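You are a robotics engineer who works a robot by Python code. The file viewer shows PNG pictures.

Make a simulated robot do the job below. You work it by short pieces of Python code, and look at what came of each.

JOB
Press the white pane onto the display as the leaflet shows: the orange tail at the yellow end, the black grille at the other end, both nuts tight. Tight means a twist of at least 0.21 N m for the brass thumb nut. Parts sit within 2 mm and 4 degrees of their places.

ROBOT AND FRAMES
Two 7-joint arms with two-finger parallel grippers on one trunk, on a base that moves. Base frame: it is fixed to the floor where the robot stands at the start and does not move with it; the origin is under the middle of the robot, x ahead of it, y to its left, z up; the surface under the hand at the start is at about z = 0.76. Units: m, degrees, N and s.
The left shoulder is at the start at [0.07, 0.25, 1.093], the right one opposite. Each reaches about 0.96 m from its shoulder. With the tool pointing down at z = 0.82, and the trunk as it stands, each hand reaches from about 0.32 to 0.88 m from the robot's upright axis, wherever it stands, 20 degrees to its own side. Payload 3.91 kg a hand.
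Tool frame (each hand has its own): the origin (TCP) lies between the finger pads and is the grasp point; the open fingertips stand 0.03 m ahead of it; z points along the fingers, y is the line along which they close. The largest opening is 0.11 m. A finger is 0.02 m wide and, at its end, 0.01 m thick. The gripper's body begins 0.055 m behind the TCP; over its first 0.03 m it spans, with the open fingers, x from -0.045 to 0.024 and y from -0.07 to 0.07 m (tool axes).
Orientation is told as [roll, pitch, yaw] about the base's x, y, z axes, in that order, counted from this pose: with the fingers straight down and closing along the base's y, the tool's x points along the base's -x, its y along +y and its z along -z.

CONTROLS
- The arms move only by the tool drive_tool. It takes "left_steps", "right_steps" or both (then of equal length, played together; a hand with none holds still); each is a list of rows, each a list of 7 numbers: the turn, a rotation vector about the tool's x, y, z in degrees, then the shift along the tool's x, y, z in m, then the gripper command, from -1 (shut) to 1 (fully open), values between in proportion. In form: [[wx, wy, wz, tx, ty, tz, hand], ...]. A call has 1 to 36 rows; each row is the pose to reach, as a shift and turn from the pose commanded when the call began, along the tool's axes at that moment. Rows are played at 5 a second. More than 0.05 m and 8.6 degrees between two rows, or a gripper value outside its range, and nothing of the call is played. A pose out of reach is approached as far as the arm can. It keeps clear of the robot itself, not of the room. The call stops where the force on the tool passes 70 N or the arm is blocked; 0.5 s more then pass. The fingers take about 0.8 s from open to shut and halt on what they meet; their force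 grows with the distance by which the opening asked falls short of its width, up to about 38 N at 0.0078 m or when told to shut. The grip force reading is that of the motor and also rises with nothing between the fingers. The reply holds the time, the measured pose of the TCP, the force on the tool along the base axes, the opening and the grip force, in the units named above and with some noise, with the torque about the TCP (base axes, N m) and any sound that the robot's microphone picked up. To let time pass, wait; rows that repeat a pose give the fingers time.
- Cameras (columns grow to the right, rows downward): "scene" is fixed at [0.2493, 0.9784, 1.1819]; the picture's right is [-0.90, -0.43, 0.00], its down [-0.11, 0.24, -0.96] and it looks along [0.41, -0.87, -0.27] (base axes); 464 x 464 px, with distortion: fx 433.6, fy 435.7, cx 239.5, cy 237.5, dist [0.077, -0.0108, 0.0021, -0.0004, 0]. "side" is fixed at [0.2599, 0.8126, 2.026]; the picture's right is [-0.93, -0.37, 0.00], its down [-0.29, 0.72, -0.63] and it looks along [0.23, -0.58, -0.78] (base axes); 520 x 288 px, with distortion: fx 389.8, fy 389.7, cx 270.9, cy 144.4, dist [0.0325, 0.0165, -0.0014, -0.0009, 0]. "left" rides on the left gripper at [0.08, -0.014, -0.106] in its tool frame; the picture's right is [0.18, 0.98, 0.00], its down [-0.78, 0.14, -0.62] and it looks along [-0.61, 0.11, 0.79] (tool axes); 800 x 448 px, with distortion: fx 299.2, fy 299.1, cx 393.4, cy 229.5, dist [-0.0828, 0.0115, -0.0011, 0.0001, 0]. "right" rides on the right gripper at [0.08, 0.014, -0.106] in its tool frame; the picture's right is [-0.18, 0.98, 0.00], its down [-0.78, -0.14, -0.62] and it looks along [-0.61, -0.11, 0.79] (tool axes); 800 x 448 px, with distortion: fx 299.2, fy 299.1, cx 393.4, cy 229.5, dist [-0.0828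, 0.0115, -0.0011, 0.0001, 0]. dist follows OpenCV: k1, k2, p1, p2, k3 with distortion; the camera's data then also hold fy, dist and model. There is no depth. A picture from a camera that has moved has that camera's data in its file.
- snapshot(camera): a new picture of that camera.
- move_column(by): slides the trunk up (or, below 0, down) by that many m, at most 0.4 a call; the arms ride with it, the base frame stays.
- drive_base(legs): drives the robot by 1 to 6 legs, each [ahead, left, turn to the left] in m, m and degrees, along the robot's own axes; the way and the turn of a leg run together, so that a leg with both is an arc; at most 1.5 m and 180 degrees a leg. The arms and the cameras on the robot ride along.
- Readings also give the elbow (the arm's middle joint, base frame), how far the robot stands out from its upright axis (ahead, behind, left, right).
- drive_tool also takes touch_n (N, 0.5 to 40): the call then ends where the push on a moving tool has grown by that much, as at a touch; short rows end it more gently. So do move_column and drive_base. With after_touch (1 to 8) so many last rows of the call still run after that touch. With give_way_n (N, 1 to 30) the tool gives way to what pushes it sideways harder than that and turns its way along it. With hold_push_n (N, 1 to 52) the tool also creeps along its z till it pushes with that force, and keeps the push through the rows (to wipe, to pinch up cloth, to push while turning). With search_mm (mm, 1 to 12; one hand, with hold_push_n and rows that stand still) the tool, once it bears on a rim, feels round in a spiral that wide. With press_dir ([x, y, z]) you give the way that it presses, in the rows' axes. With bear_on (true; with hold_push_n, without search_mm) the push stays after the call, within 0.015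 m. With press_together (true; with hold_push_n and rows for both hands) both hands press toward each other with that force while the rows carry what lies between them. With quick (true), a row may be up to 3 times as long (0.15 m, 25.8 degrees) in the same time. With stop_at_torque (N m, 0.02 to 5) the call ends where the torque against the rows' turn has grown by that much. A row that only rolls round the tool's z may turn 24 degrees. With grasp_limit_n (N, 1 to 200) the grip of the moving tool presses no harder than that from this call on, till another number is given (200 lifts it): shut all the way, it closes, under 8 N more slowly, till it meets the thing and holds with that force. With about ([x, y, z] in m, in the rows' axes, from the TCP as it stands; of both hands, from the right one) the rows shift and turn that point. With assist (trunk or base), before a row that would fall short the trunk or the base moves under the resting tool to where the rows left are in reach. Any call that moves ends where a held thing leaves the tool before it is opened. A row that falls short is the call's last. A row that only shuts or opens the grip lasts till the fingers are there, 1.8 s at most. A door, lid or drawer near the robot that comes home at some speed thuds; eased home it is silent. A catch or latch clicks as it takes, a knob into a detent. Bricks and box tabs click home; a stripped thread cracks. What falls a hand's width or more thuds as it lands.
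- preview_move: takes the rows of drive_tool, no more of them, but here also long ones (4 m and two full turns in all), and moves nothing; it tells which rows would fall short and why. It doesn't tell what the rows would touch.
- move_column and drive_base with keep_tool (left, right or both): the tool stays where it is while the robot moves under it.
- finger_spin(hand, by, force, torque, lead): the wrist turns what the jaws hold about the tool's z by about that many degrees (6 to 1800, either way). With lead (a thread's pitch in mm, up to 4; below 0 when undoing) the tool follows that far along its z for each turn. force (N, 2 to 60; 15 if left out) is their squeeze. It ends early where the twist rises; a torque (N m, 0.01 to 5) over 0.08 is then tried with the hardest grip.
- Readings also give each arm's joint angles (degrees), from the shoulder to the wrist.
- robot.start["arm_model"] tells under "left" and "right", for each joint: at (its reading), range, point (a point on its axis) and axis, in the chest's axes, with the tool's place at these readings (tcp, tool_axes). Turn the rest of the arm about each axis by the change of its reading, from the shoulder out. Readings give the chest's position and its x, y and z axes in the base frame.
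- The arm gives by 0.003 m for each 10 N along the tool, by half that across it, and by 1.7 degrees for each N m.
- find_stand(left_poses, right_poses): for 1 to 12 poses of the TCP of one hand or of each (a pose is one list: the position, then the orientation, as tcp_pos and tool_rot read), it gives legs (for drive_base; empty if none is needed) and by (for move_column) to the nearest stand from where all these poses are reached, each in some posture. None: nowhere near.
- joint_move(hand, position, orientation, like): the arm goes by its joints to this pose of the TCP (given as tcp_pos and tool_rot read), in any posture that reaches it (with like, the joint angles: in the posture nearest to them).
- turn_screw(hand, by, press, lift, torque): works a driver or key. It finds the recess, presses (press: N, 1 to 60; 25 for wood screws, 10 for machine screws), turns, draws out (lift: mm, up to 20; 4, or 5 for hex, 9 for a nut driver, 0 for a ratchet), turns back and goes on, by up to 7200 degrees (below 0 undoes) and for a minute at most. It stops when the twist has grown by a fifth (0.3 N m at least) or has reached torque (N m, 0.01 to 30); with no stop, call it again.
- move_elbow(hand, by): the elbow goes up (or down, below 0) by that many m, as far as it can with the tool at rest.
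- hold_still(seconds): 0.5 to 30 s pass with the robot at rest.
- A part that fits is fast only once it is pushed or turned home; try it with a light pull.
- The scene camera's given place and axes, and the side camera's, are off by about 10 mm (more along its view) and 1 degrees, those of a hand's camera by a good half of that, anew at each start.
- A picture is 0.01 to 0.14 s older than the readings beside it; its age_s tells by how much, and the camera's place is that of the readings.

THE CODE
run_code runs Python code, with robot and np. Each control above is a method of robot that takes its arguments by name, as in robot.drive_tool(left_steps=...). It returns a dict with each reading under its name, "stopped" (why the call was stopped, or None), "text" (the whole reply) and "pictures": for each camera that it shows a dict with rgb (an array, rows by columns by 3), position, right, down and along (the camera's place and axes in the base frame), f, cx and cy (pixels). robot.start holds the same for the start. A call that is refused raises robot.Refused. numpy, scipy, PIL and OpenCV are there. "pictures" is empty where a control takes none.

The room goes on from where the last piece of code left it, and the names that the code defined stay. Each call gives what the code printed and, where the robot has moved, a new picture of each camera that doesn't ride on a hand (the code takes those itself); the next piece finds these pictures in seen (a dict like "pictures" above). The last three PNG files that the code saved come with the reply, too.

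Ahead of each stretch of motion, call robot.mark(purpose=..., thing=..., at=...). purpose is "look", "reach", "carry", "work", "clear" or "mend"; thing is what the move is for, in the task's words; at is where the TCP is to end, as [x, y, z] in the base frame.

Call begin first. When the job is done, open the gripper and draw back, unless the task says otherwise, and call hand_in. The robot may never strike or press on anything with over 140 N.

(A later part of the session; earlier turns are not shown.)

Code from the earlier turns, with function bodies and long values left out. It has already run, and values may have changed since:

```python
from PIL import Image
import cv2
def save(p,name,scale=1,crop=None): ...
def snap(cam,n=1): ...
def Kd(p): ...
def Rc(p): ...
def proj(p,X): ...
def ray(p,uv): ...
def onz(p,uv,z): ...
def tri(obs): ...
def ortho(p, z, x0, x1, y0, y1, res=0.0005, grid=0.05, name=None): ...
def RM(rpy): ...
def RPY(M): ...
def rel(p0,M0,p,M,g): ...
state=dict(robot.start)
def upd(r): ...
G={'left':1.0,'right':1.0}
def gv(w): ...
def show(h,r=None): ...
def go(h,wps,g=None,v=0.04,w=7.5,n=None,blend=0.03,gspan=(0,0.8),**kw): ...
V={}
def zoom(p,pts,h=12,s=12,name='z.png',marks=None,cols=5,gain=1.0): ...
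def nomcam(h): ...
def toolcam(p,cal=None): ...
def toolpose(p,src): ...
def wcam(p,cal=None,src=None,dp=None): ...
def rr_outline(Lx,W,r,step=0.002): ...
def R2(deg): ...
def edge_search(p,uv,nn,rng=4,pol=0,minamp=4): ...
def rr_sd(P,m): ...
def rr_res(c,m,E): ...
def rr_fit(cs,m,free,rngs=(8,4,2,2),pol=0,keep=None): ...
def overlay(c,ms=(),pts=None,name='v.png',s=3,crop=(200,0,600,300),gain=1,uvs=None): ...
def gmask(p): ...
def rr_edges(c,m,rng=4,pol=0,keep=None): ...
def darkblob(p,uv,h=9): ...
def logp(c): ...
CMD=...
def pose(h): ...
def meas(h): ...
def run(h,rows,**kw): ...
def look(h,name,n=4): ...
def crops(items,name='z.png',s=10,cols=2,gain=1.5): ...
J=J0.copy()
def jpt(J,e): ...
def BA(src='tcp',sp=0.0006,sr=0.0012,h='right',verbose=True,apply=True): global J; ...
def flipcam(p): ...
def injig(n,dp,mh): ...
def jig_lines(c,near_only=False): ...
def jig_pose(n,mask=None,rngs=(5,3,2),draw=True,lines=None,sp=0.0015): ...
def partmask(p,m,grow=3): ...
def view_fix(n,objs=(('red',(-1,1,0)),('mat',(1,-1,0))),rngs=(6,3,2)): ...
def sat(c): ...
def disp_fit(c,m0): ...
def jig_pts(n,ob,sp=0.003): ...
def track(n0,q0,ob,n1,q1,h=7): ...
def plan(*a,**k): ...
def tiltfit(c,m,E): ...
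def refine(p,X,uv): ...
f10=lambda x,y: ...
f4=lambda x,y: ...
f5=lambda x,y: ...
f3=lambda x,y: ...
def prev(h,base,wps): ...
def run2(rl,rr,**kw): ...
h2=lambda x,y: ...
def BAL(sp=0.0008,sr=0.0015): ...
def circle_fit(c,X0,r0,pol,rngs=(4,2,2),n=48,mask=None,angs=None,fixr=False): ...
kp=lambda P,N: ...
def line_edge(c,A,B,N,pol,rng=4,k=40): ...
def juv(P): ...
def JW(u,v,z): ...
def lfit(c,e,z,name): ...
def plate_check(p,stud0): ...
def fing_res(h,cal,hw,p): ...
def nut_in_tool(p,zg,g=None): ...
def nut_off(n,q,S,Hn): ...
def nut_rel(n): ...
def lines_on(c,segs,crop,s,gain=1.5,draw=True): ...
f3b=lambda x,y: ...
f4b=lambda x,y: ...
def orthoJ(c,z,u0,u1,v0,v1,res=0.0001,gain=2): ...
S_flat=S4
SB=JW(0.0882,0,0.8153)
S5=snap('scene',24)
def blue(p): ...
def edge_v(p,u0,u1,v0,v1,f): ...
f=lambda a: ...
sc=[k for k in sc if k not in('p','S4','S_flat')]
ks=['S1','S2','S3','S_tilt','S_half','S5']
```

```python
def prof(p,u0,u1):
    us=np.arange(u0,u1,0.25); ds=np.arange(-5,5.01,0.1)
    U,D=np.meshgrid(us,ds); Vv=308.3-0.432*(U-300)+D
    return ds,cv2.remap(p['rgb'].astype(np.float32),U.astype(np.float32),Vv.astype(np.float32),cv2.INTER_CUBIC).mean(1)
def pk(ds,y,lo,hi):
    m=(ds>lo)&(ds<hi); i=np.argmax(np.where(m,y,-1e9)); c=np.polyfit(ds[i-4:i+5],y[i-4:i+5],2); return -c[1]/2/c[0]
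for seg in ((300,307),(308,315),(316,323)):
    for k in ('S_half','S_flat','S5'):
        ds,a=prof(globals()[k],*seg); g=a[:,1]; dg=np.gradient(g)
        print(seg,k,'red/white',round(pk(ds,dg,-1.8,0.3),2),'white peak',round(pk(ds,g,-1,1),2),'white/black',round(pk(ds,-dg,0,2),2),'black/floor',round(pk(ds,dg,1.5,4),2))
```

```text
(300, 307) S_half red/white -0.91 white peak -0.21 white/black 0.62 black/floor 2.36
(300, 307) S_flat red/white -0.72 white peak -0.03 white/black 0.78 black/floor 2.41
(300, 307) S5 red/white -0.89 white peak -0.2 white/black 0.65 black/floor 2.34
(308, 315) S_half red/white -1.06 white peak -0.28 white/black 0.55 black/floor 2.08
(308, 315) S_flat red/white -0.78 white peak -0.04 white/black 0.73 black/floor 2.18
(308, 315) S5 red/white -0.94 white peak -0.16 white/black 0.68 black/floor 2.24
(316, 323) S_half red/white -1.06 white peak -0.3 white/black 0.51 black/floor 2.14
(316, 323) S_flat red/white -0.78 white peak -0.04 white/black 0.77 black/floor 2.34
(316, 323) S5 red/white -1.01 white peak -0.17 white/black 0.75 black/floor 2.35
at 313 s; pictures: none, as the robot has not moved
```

```python
SA=JW(-0.0882,0,0.8153)
robot.mark(purpose='reach',thing='first brass thumb nut',at=[float(SA[0]),float(SA[1]),0.8335])
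c=CMD['right'][0]; Mid=JW(0,0.055,0.858)
rows=plan('right',[[c[0],c[1],0.862,0,0,-78],[*Mid,0,0,-22.8]],v=0.02,blend=0.012)
p0,e0=pose('right'); M0=RM(e0)
print(np.array([np.r_[juv(p0+M0@np.array(a[3:6])),(p0+M0@np.array(a[3:6]))[2]] for a in rows]).round(4))
pr=robot.preview_move(right_steps=rows); print(pr['text'][:200])
W=np.array([p0+M0@np.array(a[3:6]) for a in rows])
ok=all(w[2]>0.852 or np.linalg.norm(w[:2]-c[:2])<0.003 for w in W)
if ok and 'every row' in pr['text']:
    r=run('right',rows,grasp_limit_n=200)
    p=look('right','r62',16); save(p,'a.png',2)
    crops([(p,(220,150,560,290))],'b.png',s=5,cols=1,gain=1.8)
```

```text
[[ 0.0891 -0.0001  0.8394]
 [ 0.089  -0.      0.8521]
 [ 0.0807  0.0051  0.8615]
 [ 0.0692  0.0123  0.8611]
 [ 0.0576  0.0194  0.8606]
 [ 0.0461  0.0265  0.8601]
 [ 0.0346  0.0336  0.8596]
 [ 0.0231  0.0408  0.859 ]
 [ 0.0115  0.0479  0.8585]
 [ 0.0038  0.0526  0.8582]
 [-0.      0.055   0.858 ]]
every row is in reach
t 315.5 stopped: None | right [0.4541, 0.1443, 0.8586] [0.3, 0.1, -23.0] F [0.1, 0.0, -0.7] T [0.01, -0.03, 0.02] open 0.0446 gf 0.0 J [87.1, -6.5, -109.9, 109.8, -100.1, 72.4, -54.1] []
{"right joints allow a turn about the tool's z of": [240.0, -110.0]}
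r62 cam [0.4539 0.1433 0.8573] [  0.31   0.17 -23.02] cmd [0.4545 0.1453 0.858 ] [  0.    0.  -22.8] avg [0.4542 0.1443 0.858 ]
at 315 s; pictures: scene, side, a.png, b.png
```

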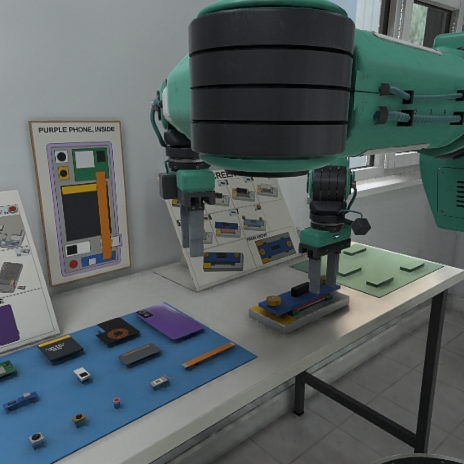

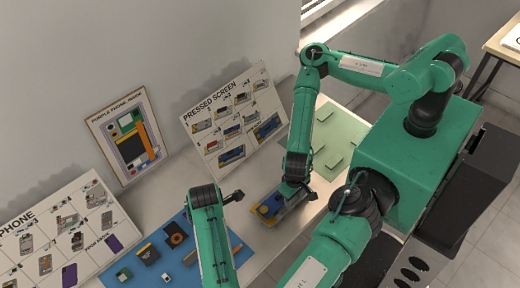

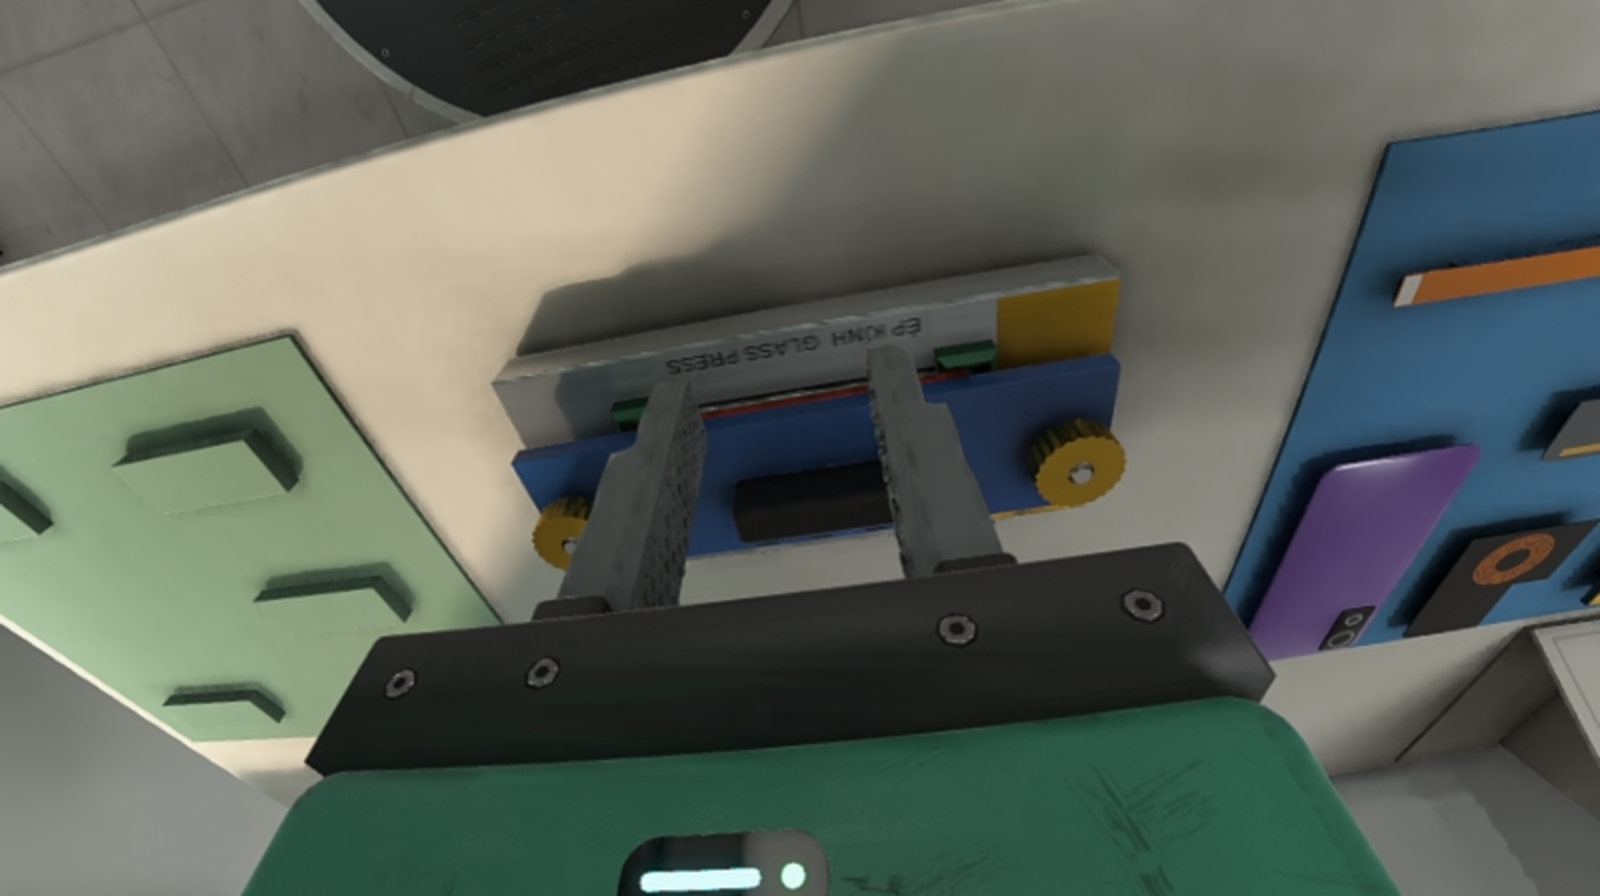

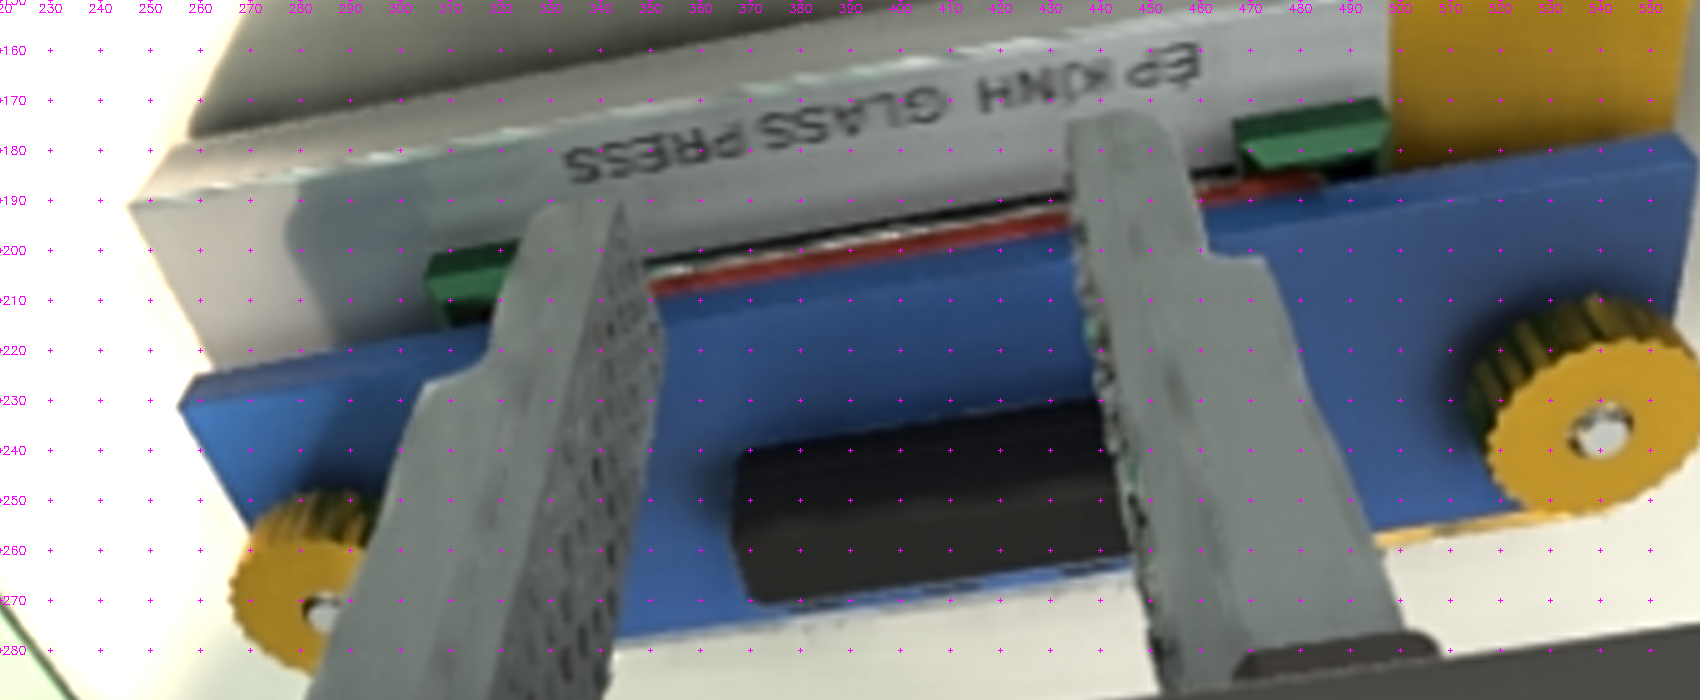

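```python
p=V['r62']
ob62=[('a-lu,b+t,0',466.5,173.7),('a+t,b+t,0',495,169.3),('a+t,b+t,h',497.7,173.6),('a-lu,b+t,h',467.7,178.3),('-a-t,b+t,0',306.3,201),('-a-t,b+t,h',304.6,206.3),('us,0,hs',540.3,237.4),('-us,0,hs',285.5,273.2)]
q62=jig_pts('r62',ob62); c=wcam(p,dp=q62)
print('cam uv',juv(c['position']),c['position'][2]-J[2])
# rectify on plane v=0.029
def rect(c,p,v,u0=-0.075,u1=0.075,z0=-0.008,z1=0.024,res=0.0001):
    us=np.arange(u0,u1,res); zs=np.arange(z1,z0,-res); U,Z=np.meshgrid(us,zs)
    X=np.c_[J[:2]+(np.c_[U.ravel(),np.full(U.size,v)]@R2(J[3]).T),J[2]+Z.ravel()]
    uv=proj(c,X).reshape(*U.shape,2).astype(np.float32)
    return us,zs,cv2.remap(p['rgb'].astype(np.float32),uv[...,0],uv[...,1],cv2.INTER_CUBIC)
us,zs,im=rect(c,p,0.029)
Image.fromarray(np.clip(im*2,0,255).astype(np.uint8)).save('b.png')
for a,b in ((-0.030,-0.012),(-0.010,0.008),(0.008,0.024),(0.044,0.047)):
    pr_=im[:,(us>a)&(us<b)].mean(1); g=pr_[:,1]; dg=np.gradient(g); d=zs*1000
    print((a,b),'floor/black',round(pk(d,dg,-3,1.5),2),'black/white',round(pk(d,-dg,1,5),2),'white/red',round(pk(d,dg,4,9),2),'red/blue',round(pk(d,np.gradient(pr_[:,0]-pr_[:,2]),8,14),2))
row=im[(zs>0.0075)&(zs<0.0095)].mean(0); rr=row[:,0]-row[:,1]
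print([(round(u*1000,1),round(x,1)) for u,x in zip(us[1280:1400:5],rr[1280:1400:5])])
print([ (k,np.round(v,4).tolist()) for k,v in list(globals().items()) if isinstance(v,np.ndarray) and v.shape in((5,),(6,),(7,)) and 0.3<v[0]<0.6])
```

```text
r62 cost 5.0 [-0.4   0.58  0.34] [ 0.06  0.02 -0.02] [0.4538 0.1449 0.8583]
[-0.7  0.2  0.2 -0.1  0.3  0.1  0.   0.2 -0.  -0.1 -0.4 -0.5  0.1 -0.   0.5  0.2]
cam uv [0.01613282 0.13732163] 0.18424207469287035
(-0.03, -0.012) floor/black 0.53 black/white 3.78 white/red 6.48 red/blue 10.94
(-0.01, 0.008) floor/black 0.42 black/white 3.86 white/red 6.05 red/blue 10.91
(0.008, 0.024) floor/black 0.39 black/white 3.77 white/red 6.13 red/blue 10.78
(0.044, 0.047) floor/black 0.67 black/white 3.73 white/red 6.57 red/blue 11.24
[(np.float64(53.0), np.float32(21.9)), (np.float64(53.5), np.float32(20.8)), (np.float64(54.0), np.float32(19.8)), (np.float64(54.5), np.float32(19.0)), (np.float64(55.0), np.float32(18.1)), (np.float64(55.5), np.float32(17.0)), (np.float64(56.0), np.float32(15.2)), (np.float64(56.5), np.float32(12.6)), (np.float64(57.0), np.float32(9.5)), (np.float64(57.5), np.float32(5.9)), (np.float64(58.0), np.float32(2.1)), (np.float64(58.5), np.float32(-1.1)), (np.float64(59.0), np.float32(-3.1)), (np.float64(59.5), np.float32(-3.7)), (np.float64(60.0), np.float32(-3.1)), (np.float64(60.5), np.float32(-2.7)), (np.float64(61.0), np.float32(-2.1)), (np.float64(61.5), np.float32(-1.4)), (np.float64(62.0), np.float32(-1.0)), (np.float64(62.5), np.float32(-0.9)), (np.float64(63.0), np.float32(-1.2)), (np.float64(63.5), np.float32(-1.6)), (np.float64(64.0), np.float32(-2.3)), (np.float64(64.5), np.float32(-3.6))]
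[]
at 315 s; pictures: b.png
```

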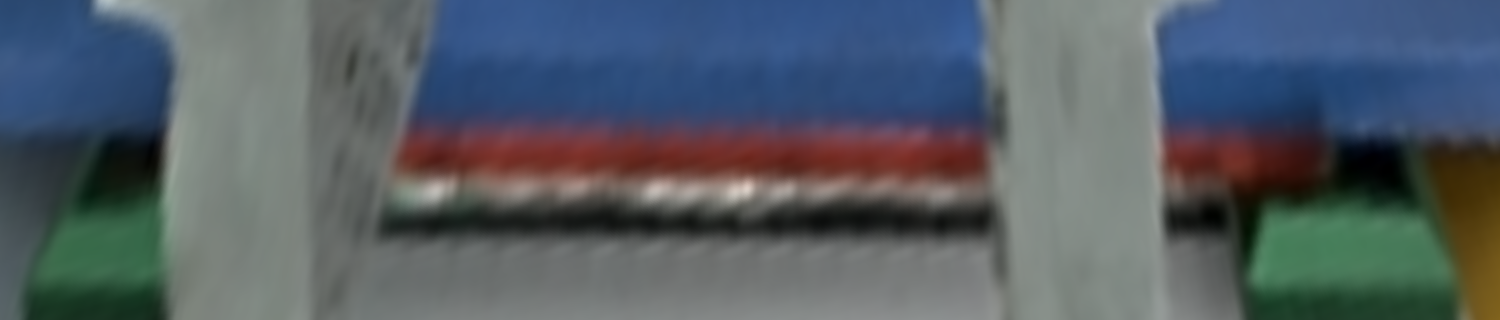

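```python
print([(k,V[k]['tcp'].round(3).tolist(),round(V[k]['rot'][2])) for k in list(V)[-42:-30] if 'tcp' in V[k]])
import types
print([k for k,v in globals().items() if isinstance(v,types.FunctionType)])
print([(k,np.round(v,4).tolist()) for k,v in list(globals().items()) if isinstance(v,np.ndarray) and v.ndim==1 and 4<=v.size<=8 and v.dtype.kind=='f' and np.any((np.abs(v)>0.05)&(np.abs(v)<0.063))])
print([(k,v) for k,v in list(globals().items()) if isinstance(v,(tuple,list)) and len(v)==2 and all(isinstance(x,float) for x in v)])
```

```text
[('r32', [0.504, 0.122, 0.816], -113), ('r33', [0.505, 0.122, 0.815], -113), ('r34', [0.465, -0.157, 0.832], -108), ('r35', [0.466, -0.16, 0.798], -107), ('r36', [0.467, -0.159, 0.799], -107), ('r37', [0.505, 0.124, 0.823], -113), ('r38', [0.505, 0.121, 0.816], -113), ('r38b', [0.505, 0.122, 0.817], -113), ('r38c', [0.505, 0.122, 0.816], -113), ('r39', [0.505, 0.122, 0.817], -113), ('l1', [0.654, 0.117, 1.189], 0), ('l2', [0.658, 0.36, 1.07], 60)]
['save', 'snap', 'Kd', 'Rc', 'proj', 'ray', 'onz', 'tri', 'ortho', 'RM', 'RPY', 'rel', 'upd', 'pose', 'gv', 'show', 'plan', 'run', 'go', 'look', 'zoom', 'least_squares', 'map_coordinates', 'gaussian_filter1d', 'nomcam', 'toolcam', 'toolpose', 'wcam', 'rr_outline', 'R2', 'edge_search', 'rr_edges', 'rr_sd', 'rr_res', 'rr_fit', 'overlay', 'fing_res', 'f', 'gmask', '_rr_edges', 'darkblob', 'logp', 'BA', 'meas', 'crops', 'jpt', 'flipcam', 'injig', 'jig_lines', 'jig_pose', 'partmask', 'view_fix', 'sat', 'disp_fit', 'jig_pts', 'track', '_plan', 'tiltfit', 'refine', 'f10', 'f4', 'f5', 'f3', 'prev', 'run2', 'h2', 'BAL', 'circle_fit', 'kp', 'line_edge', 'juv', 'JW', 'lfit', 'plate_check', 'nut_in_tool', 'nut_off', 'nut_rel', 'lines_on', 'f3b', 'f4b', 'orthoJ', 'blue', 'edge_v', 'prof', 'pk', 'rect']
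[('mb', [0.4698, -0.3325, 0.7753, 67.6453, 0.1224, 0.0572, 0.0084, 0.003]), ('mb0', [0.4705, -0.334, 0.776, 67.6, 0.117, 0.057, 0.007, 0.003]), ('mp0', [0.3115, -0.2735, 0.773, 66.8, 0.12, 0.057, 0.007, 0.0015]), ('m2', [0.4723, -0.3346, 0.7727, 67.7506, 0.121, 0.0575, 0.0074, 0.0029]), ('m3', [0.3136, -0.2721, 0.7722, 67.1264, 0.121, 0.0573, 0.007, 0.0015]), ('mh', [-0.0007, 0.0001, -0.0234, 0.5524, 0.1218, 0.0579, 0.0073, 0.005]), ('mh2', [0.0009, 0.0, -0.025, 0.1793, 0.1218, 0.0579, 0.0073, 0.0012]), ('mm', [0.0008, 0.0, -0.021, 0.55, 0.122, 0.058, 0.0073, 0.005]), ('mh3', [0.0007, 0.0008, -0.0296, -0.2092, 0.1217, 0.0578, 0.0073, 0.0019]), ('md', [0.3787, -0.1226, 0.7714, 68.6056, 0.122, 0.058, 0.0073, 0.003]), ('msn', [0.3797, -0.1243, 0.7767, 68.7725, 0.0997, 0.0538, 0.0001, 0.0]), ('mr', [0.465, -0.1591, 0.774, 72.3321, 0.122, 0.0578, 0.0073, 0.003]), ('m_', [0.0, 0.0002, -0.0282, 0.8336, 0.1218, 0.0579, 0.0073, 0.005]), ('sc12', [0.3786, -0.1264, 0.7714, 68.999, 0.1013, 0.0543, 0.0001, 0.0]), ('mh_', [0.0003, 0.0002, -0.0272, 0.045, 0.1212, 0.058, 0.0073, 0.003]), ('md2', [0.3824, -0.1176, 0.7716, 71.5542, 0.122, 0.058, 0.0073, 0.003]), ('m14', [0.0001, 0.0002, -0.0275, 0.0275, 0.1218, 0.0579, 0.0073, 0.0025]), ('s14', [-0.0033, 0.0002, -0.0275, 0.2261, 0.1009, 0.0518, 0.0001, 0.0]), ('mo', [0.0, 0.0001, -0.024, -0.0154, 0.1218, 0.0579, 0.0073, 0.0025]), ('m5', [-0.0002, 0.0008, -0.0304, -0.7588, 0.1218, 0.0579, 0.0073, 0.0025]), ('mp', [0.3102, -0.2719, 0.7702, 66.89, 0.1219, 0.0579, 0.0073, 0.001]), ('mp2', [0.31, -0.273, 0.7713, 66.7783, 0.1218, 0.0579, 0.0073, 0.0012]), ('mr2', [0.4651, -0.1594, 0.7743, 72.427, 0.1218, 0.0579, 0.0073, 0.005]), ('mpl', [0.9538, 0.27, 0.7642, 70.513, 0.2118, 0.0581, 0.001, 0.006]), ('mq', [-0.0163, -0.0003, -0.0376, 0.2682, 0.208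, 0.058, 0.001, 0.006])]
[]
at 315 s; pictures: none, as the robot has not moved
```

```python
p=V['r62']
t1=rect(c,p,0.029,-0.072,-0.046,-0.002,0.018,0.00004)[2]; t2=rect(c,p,0.029,0.046,0.072,-0.002,0.018,0.00004)[2]
im2=np.clip((np.hstack([t1,t2])/255).clip(0)**0.6*420,0,255).astype(np.uint8).copy()
for k,u0 in enumerate((-72,46)):
    for u in range(u0,u0+26,2):
        x=int(k*t1.shape[1]+(u-u0)*25); cv2.line(im2,(x,0),(x,12),(255,255,0),1); cv2.putText(im2,str(u),(x-10,26),0,0.4,(255,255,0),1)
Image.fromarray(im2).save('b.png')
print([(round(float(u)*1000,1),row[i].round(0).tolist()) for i,u in list(enumerate(us))[1290:1380:5]])
print([(round(float(u)*1000,1),row[i].round(0).tolist()) for i,u in list(enumerate(us))[110:200:5]])
```

```text
[(54.0, [31.0, 11.0, 10.0]), (54.5, [29.0, 10.0, 9.0]), (55.0, [28.0, 10.0, 9.0]), (55.5, [27.0, 10.0, 9.0]), (56.0, [26.0, 10.0, 10.0]), (56.5, [24.0, 12.0, 11.0]), (57.0, [24.0, 15.0, 14.0]), (57.5, [24.0, 18.0, 17.0]), (58.0, [21.0, 19.0, 18.0]), (58.5, [14.0, 15.0, 15.0]), (59.0, [6.0, 9.0, 10.0]), (59.5, [1.0, 5.0, 7.0]), (60.0, [1.0, 4.0, 7.0]), (60.5, [1.0, 4.0, 7.0]), (61.0, [1.0, 3.0, 7.0]), (61.5, [1.0, 2.0, 6.0]), (62.0, [0.0, 1.0, 5.0]), (62.5, [0.0, 1.0, 5.0])]
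[(-64.0, [4.0, 9.0, 7.0]), (-63.5, [5.0, 9.0, 7.0]), (-63.0, [6.0, 9.0, 7.0]), (-62.5, [6.0, 9.0, 8.0]), (-62.0, [7.0, 9.0, 8.0]), (-61.5, [7.0, 9.0, 8.0]), (-61.0, [6.0, 8.0, 7.0]), (-60.5, [4.0, 6.0, 6.0]), (-60.0, [2.0, 3.0, 3.0]), (-59.5, [6.0, 7.0, 6.0]), (-59.0, [22.0, 22.0, 20.0]), (-58.5, [46.0, 47.0, 44.0]), (-58.0, [67.0, 69.0, 65.0]), (-57.5, [74.0, 78.0, 74.0]), (-57.0, [71.0, 76.0, 72.0]), (-56.5, [68.0, 74.0, 70.0]), (-56.0, [67.0, 73.0, 69.0]), (-55.5, [66.0, 71.0, 67.0])]
at 315 s; pictures: b.png
```

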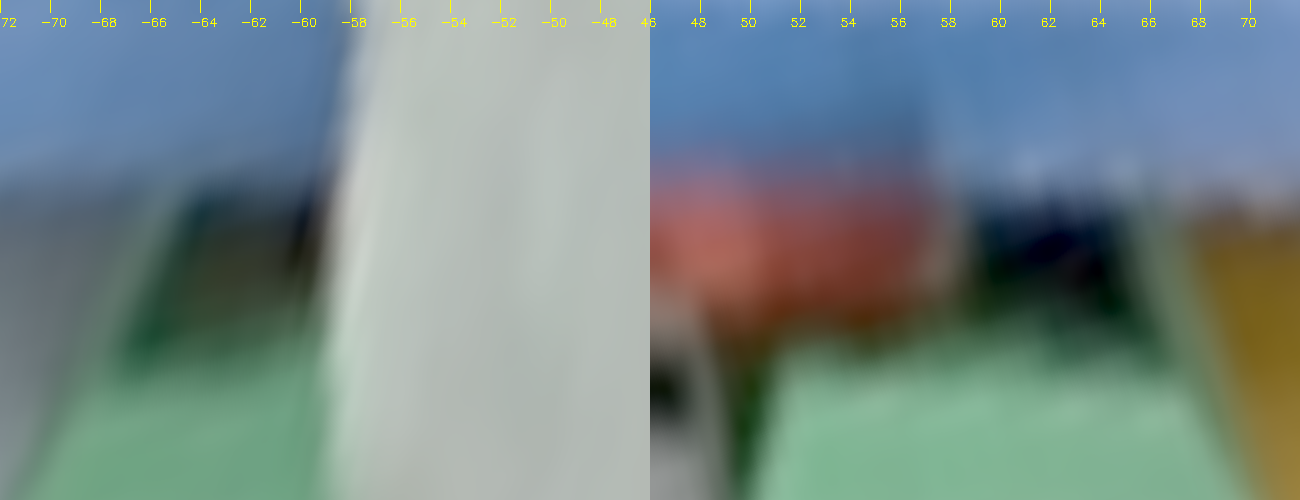

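```python
rows=plan('right',[[SA[0],SA[1],0.861,0,0,-22.8],[SA[0],SA[1],0.8328,0,0,-22.8]],v=0.018,blend=0.012)
p0,e0=pose('right'); M0=RM(e0)
W=np.array([p0+M0@np.array(a[3:6]) for a in rows]); print(np.array([np.r_[juv(w),w[2]] for w in W]).round(4))
ok=all(w[2]>0.852 or np.linalg.norm(w[:2]-SA[:2])<0.002 for w in W)
if ok:
    r=run('right',rows)
    p=look('right','r63',8); save(p,'a.png',2); nut_rel('r63')
    crops([(p,(345,160,435,250))],'b.png',s=8,cols=1,gain=1.3)
```

```text
[[-0.0045  0.0522  0.8582]
 [-0.0135  0.0466  0.8585]
 [-0.027   0.0381  0.8589]
 [-0.0406  0.0297  0.8594]
 [-0.0541  0.0213  0.8598]
 [-0.0676  0.0129  0.8603]
 [-0.0811  0.0044  0.8604]
 [-0.0882  0.      0.8487]
 [-0.0882  0.      0.8381]
 [-0.0882  0.      0.8328]]
t 317.9 stopped: None | right [0.4711, 0.0403, 0.8301] [0.2, 0.1, -23.1] F [-0.1, -0.7, 0.0] T [-0.02, 0.04, 0.03] open 0.0446 gf 0.2 J [87.0, 7.9, -115.0, 116.2, -104.9, 68.5, -60.5] []
{"right joints allow a turn about the tool's z of": [260.0, -110.0]}
r63 cam [0.4711 0.0418 0.83  ] [  0.34   0.03 -23.16] cmd [0.4711 0.0427 0.8328] [  0.    0.  -22.8] avg [0.4711 0.0416 0.831 ]
circle [-0.00034 -0.00168  0.0031 ] 30
circle [ 0.00056 -0.0017   0.0146 ] 60
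r63 stud in tool [-0.0003 -0.0017 -0.0157] nut top below stud top by mm 1.12
at 318 s; pictures: scene, side, a.png, b.png
```

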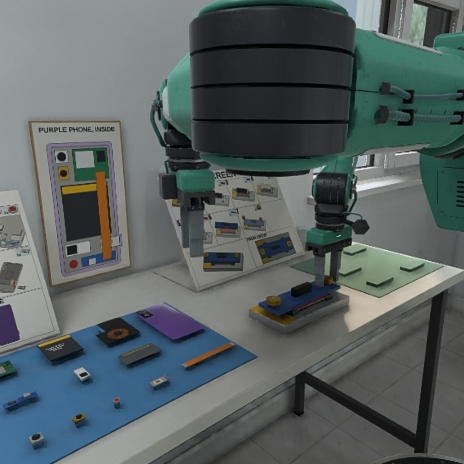

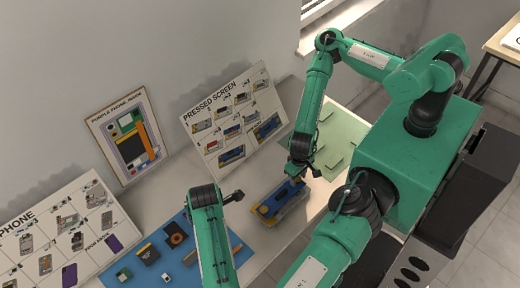

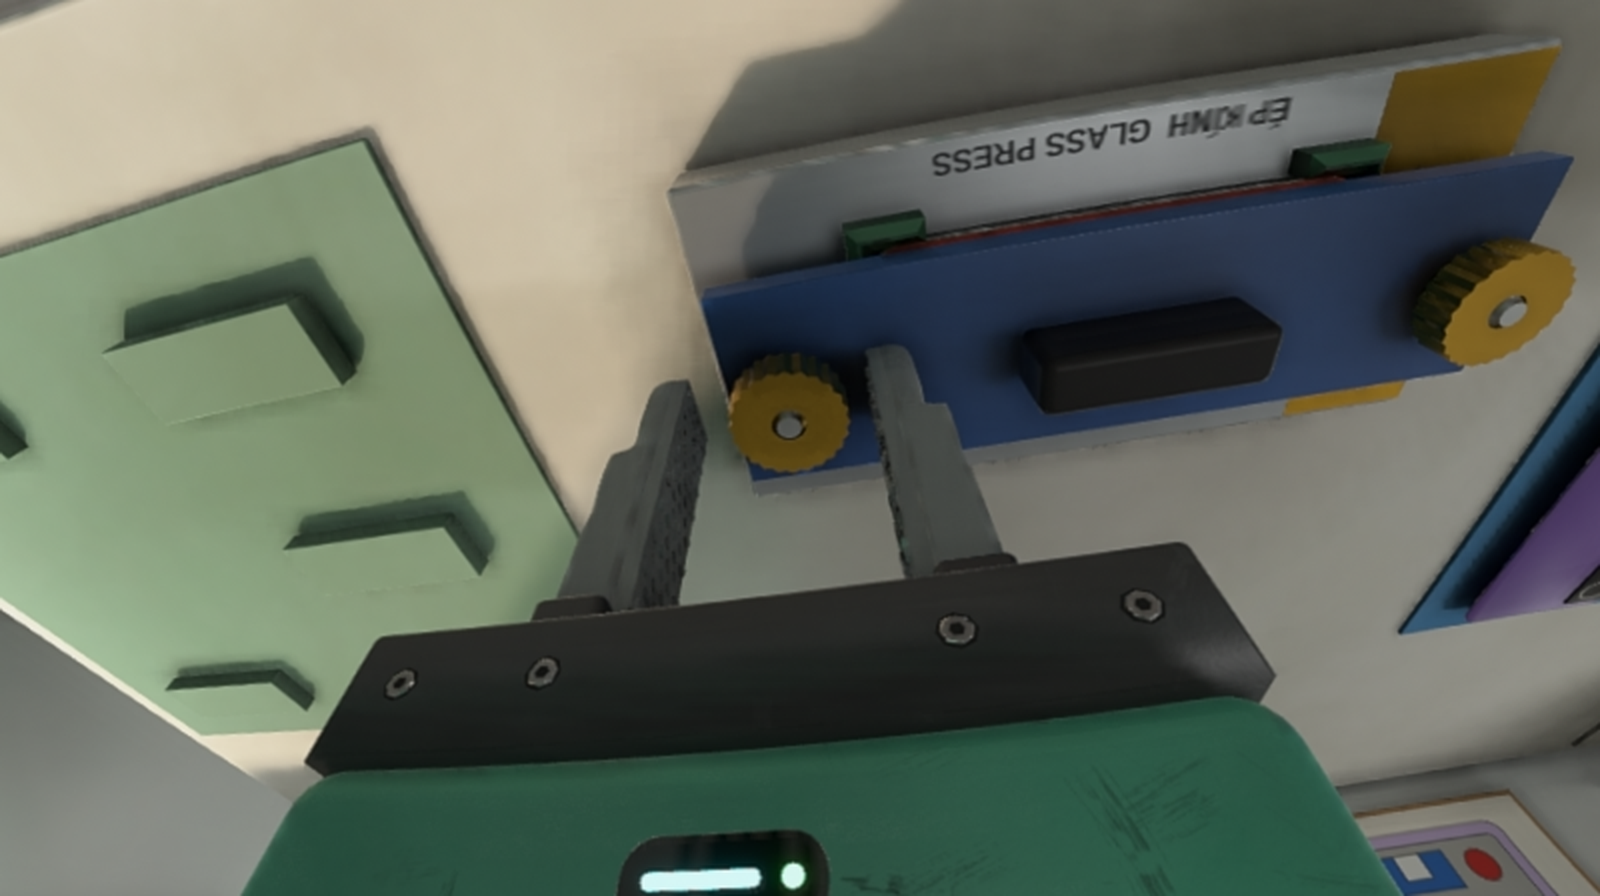

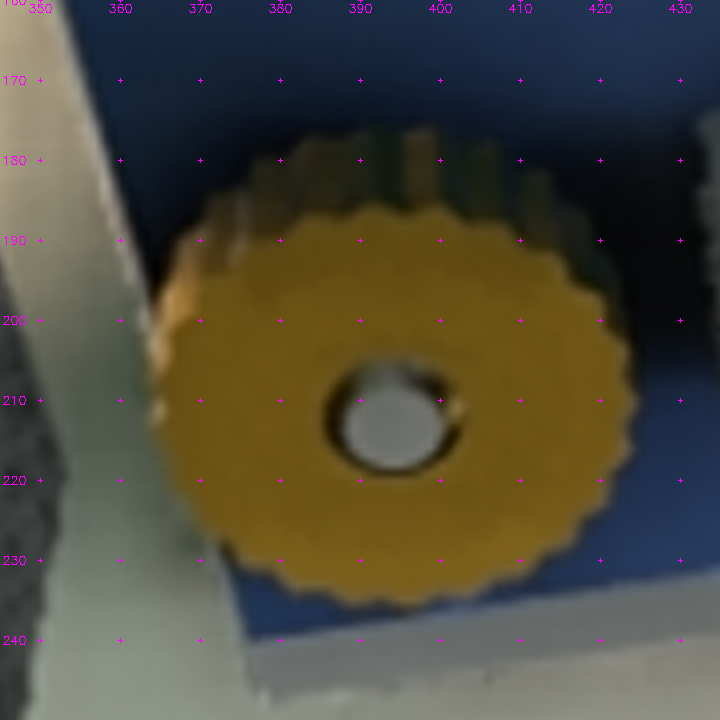

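```python
r=run('right',[[0,0,0,0,0.0011,-0.0008,G['right']]])
p=look('right','r64',8); nut_rel('r64')
crops([(p,(345,160,435,250))],'b.png',s=8,cols=1,gain=1.3)
```

```text
t 318.5 stopped: None | right [0.4691, 0.0404, 0.8328] [0.2, 0.1, -23.1] F [-0.3, -0.4, 0.3] T [0.01, 0.04, -0.01] open 0.0446 gf 0.0 J [87.1, 7.9, -114.8, 116.3, -104.8, 68.6, -60.5] []
{"right joints allow a turn about the tool's z of": [260.0, -110.0]}
r64 cam [0.4702 0.042  0.831 ] [  0.22   0.11 -23.15] cmd [0.4715 0.0437 0.8336] [  0.    0.  -22.8] avg [0.4703 0.042  0.8325]
circle [-0.00057 -0.00143  0.0031 ] 30
circle [ 0.00023 -0.00145  0.0146 ] 60
r64 stud in tool [-0.0006 -0.0014 -0.0172] nut top below stud top by mm 1.01
at 318 s; pictures: scene, side, b.png
```

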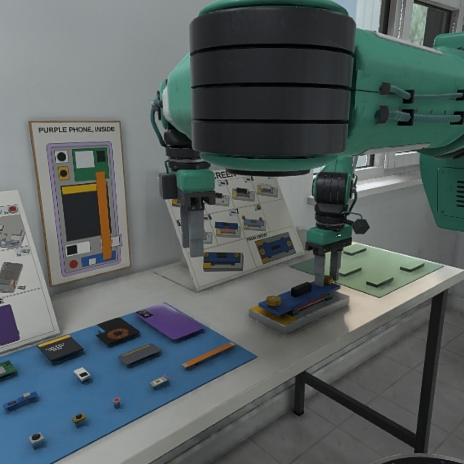

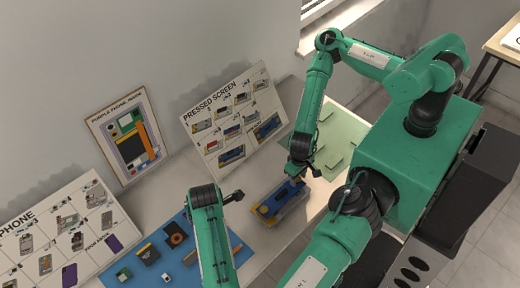

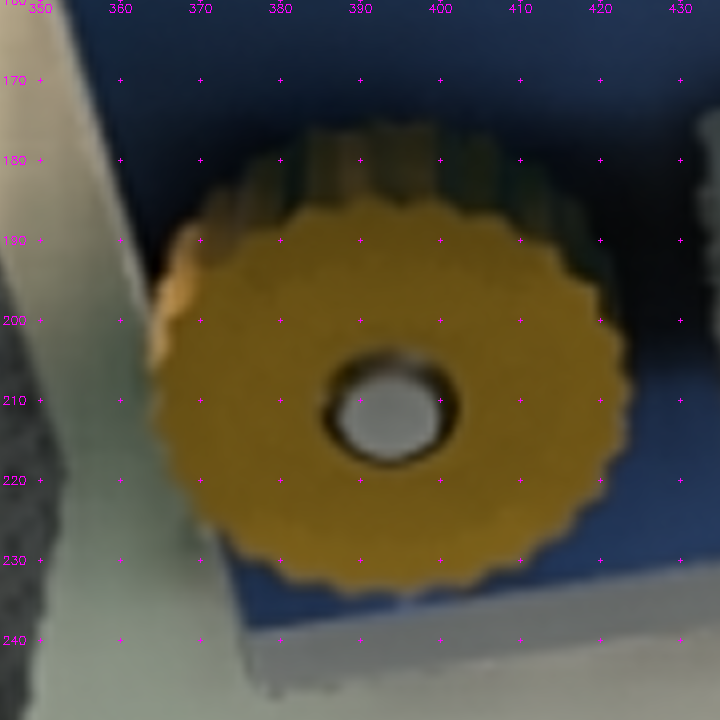

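```python
robot.mark(purpose='work',thing='first brass thumb nut',at=[float(SA[0]),float(SA[1]),0.832])
r=upd(robot.finger_spin(hand='right',by=800,force=15,torque=0.28,lead=1.25)); CMD['right']=meas('right'); G['right']=gv(state['right_opening'])
show('right',r); print(r.get('fingers rolled'),r.get('strokes')); print(r['text'][850:])
p=look('right','r65',8); save(p,'a.png',2); nut_rel('r65')
crops([(p,(345,160,435,250))],'b.png',s=8,cols=1,gain=1.3)
S6=snap('scene',24); crops([(S6,(245,265,355,335))],'c.png',s=10,cols=1,gain=1.6)
```

```text
t 335.2 stopped: the twist at the wrist rose to the torque asked for | right [0.4715, 0.043, 0.8325] [-0.3, 0.3, -85.8] F [0.0, -0.1, -0.2] T [-0.03, -0.01, 0.02] open 0.0455 gf 0.0 J [77.9, 11.2, -106.1, 116.0, -109.0, 78.8, -1.4] []
241.0 4
es: [[0.9638, -0.2667, -0.0029], [0.2667, 0.9638, -0.0018], [0.0033, 0.001, 1.0]]
fingers rolled: 241.0
strokes: 4
stopped: the twist at the wrist rose to the torque asked for
r65 cam [0.4729 0.0427 0.834 ] [ -0.31   0.15 -85.82] cmd [0.4722 0.0429 0.8332] [ -0.31   0.22 -85.81] avg [0.4722 0.0429 0.8332]
circle [0.00062 0.00032 0.0031 ] 30
circle [0.00164 0.00003 0.0146 ] 60
r65 stud in tool [ 0.0006  0.0003 -0.0179] nut top below stud top by mm 1.3
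at 335 s; pictures: scene, side, a.png, b.png, c.png
```

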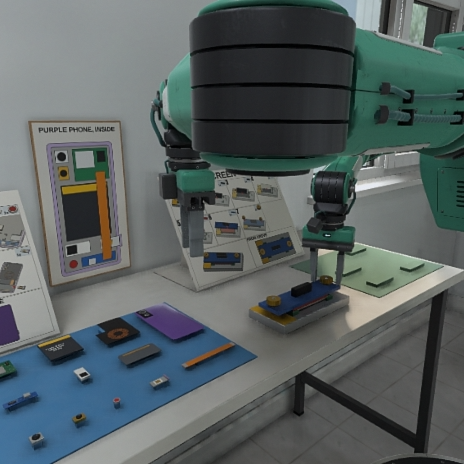

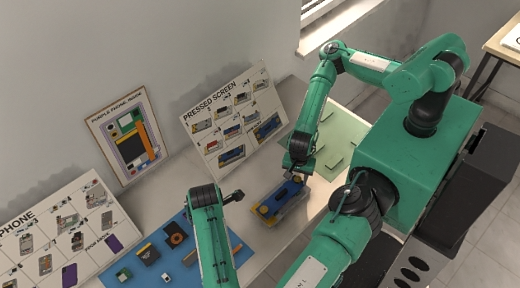

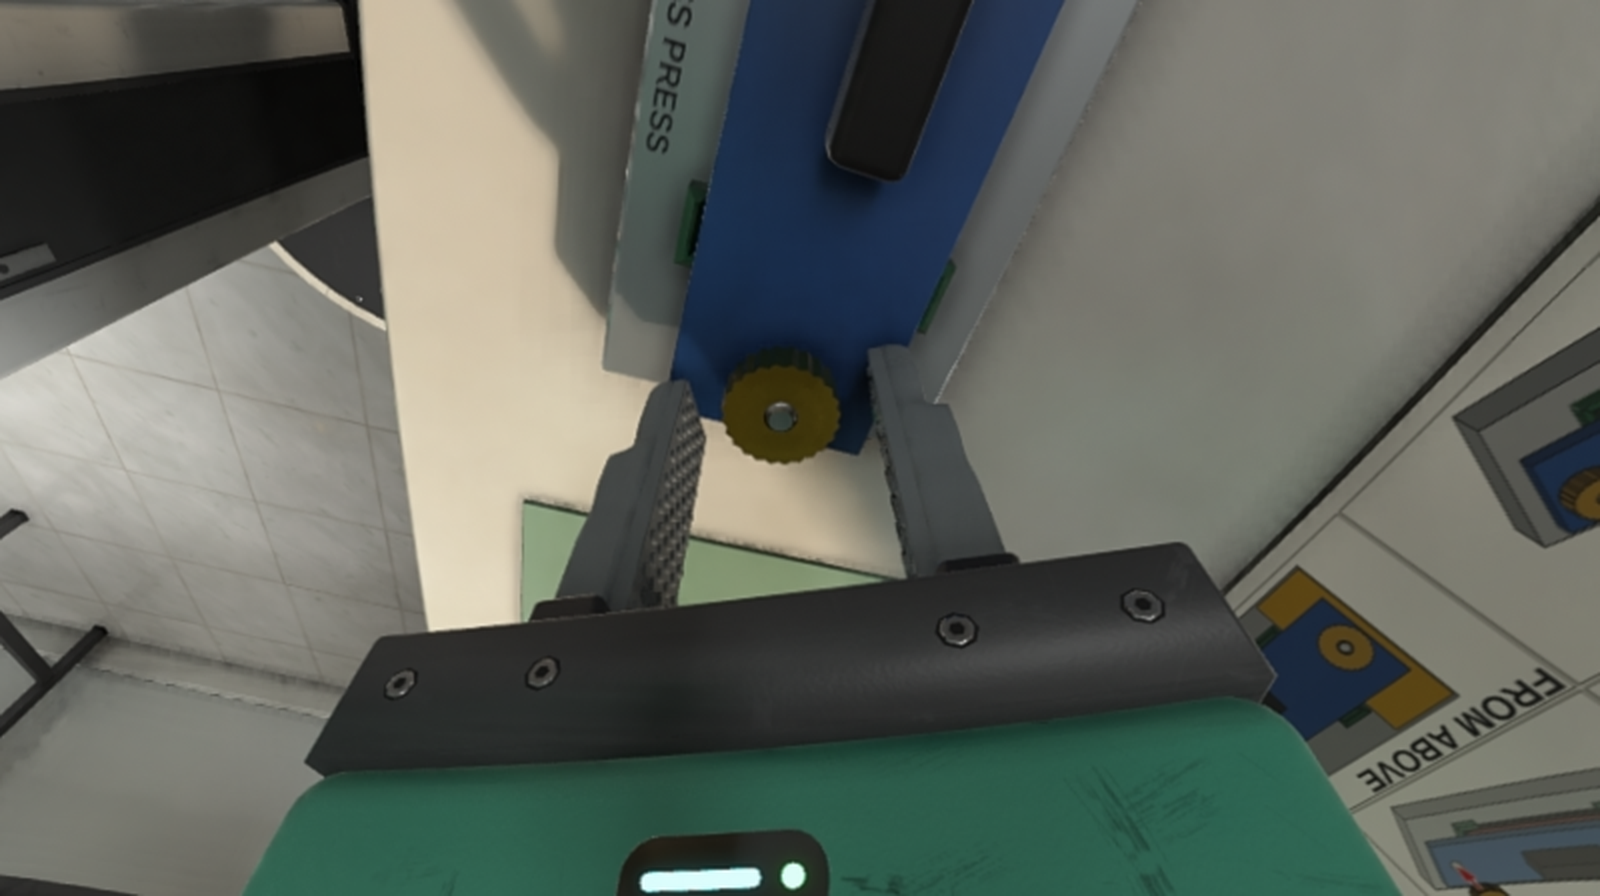

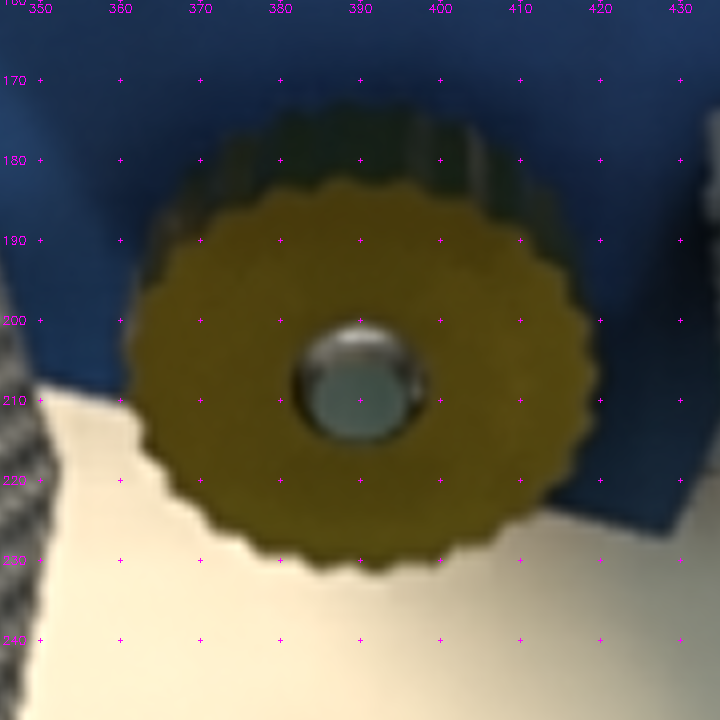

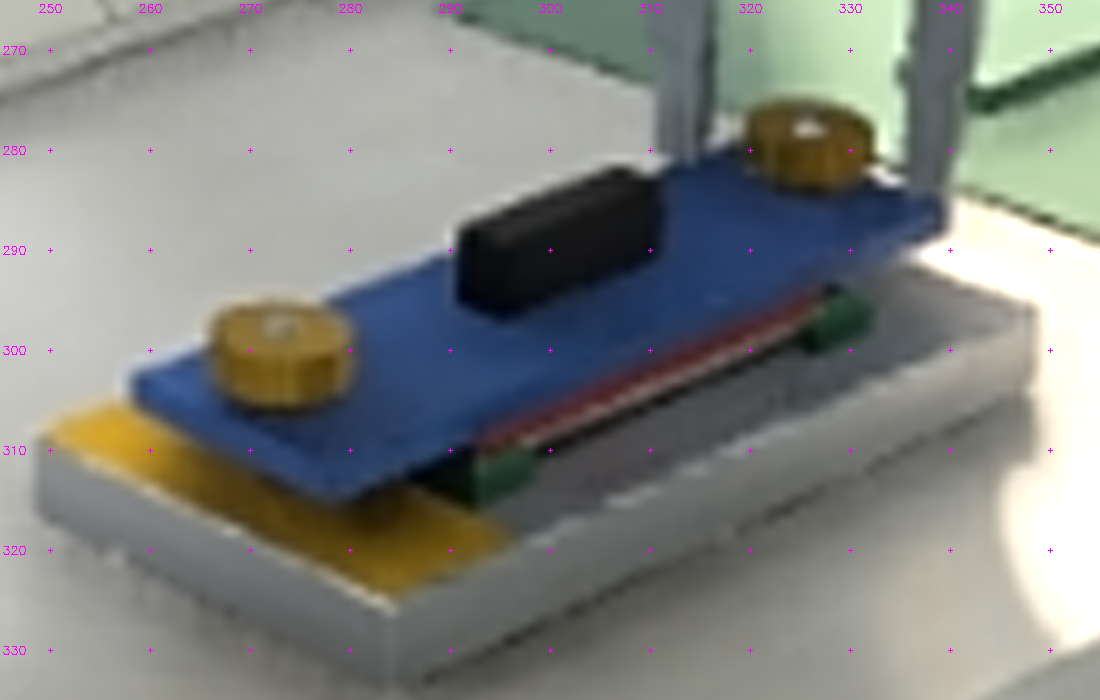

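```python
robot.mark(purpose='reach',thing='second brass thumb nut',at=[float(SB[0]),float(SB[1]),0.8335])
c0=CMD['right'][0]; T=JW(0.0877,0,0.8338)
rows=plan('right',[[c0[0],c0[1],0.866,0,0,-85],[T[0],T[1],0.866,0,0,-75],[*T,0,0,-75]],v=0.02,blend=0.012)
p0,e0=pose('right'); M0=RM(e0)
W=np.array([p0+M0@np.array(a[3:6]) for a in rows]); print(np.array([np.r_[juv(w),w[2]] for w in W]).round(4))
ok=all(w[2]>0.856 or np.linalg.norm(w[:2]-SB[:2])<0.002 or np.linalg.norm(w[:2]-c0[:2])<0.002 for w in W)
if ok:
    r=run('right',rows)
    p=look('right','r66',8); save(p,'a.png',2); nut_rel('r66')
    crops([(p,(345,160,435,250))],'b.png',s=8,cols=1,gain=1.3)
```

```text
[[-0.0876 -0.0009  0.8397]
 [-0.0876 -0.0009  0.8525]
 [-0.0773 -0.0009  0.8659]
 [-0.058  -0.0008  0.866 ]
 [-0.0388 -0.0007  0.866 ]
 [-0.0195 -0.0006  0.866 ]
 [-0.0002 -0.0005  0.866 ]
 [ 0.019  -0.0004  0.866 ]
 [ 0.0383 -0.0003  0.866 ]
 [ 0.0576 -0.0002  0.866 ]
 [ 0.0768 -0.0001  0.8659]
 [ 0.0877  0.      0.8531]
 [ 0.0877  0.      0.8402]
 [ 0.0877  0.      0.8338]]
t 338.5 stopped: None | right [0.5357, 0.2044, 0.835] [0.1, 0.1, -74.8] F [-0.4, 0.9, 0.1] T [0.0, 0.02, 0.0] open 0.0455 gf 0.0 J [76.7, -12.6, -103.1, 88.3, -103.1, 79.6, -17.0] []
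{"right joints allow a turn about the tool's z of": [200.0, -150.0]}
r66 cam [0.5381 0.2027 0.8343] [  0.06   0.06 -74.81] cmd [0.5392 0.2049 0.8338] [  0.   0. -75.] avg [0.5377 0.204  0.8344]
circle [ 0.0004  -0.00303  0.0031 ] 30
circle [ 0.00143 -0.00297  0.0146 ] 60
r66 stud in tool [ 0.0004 -0.003  -0.0191] nut top below stud top by mm 1.32
at 338 s; pictures: scene, side, a.png, b.png
```

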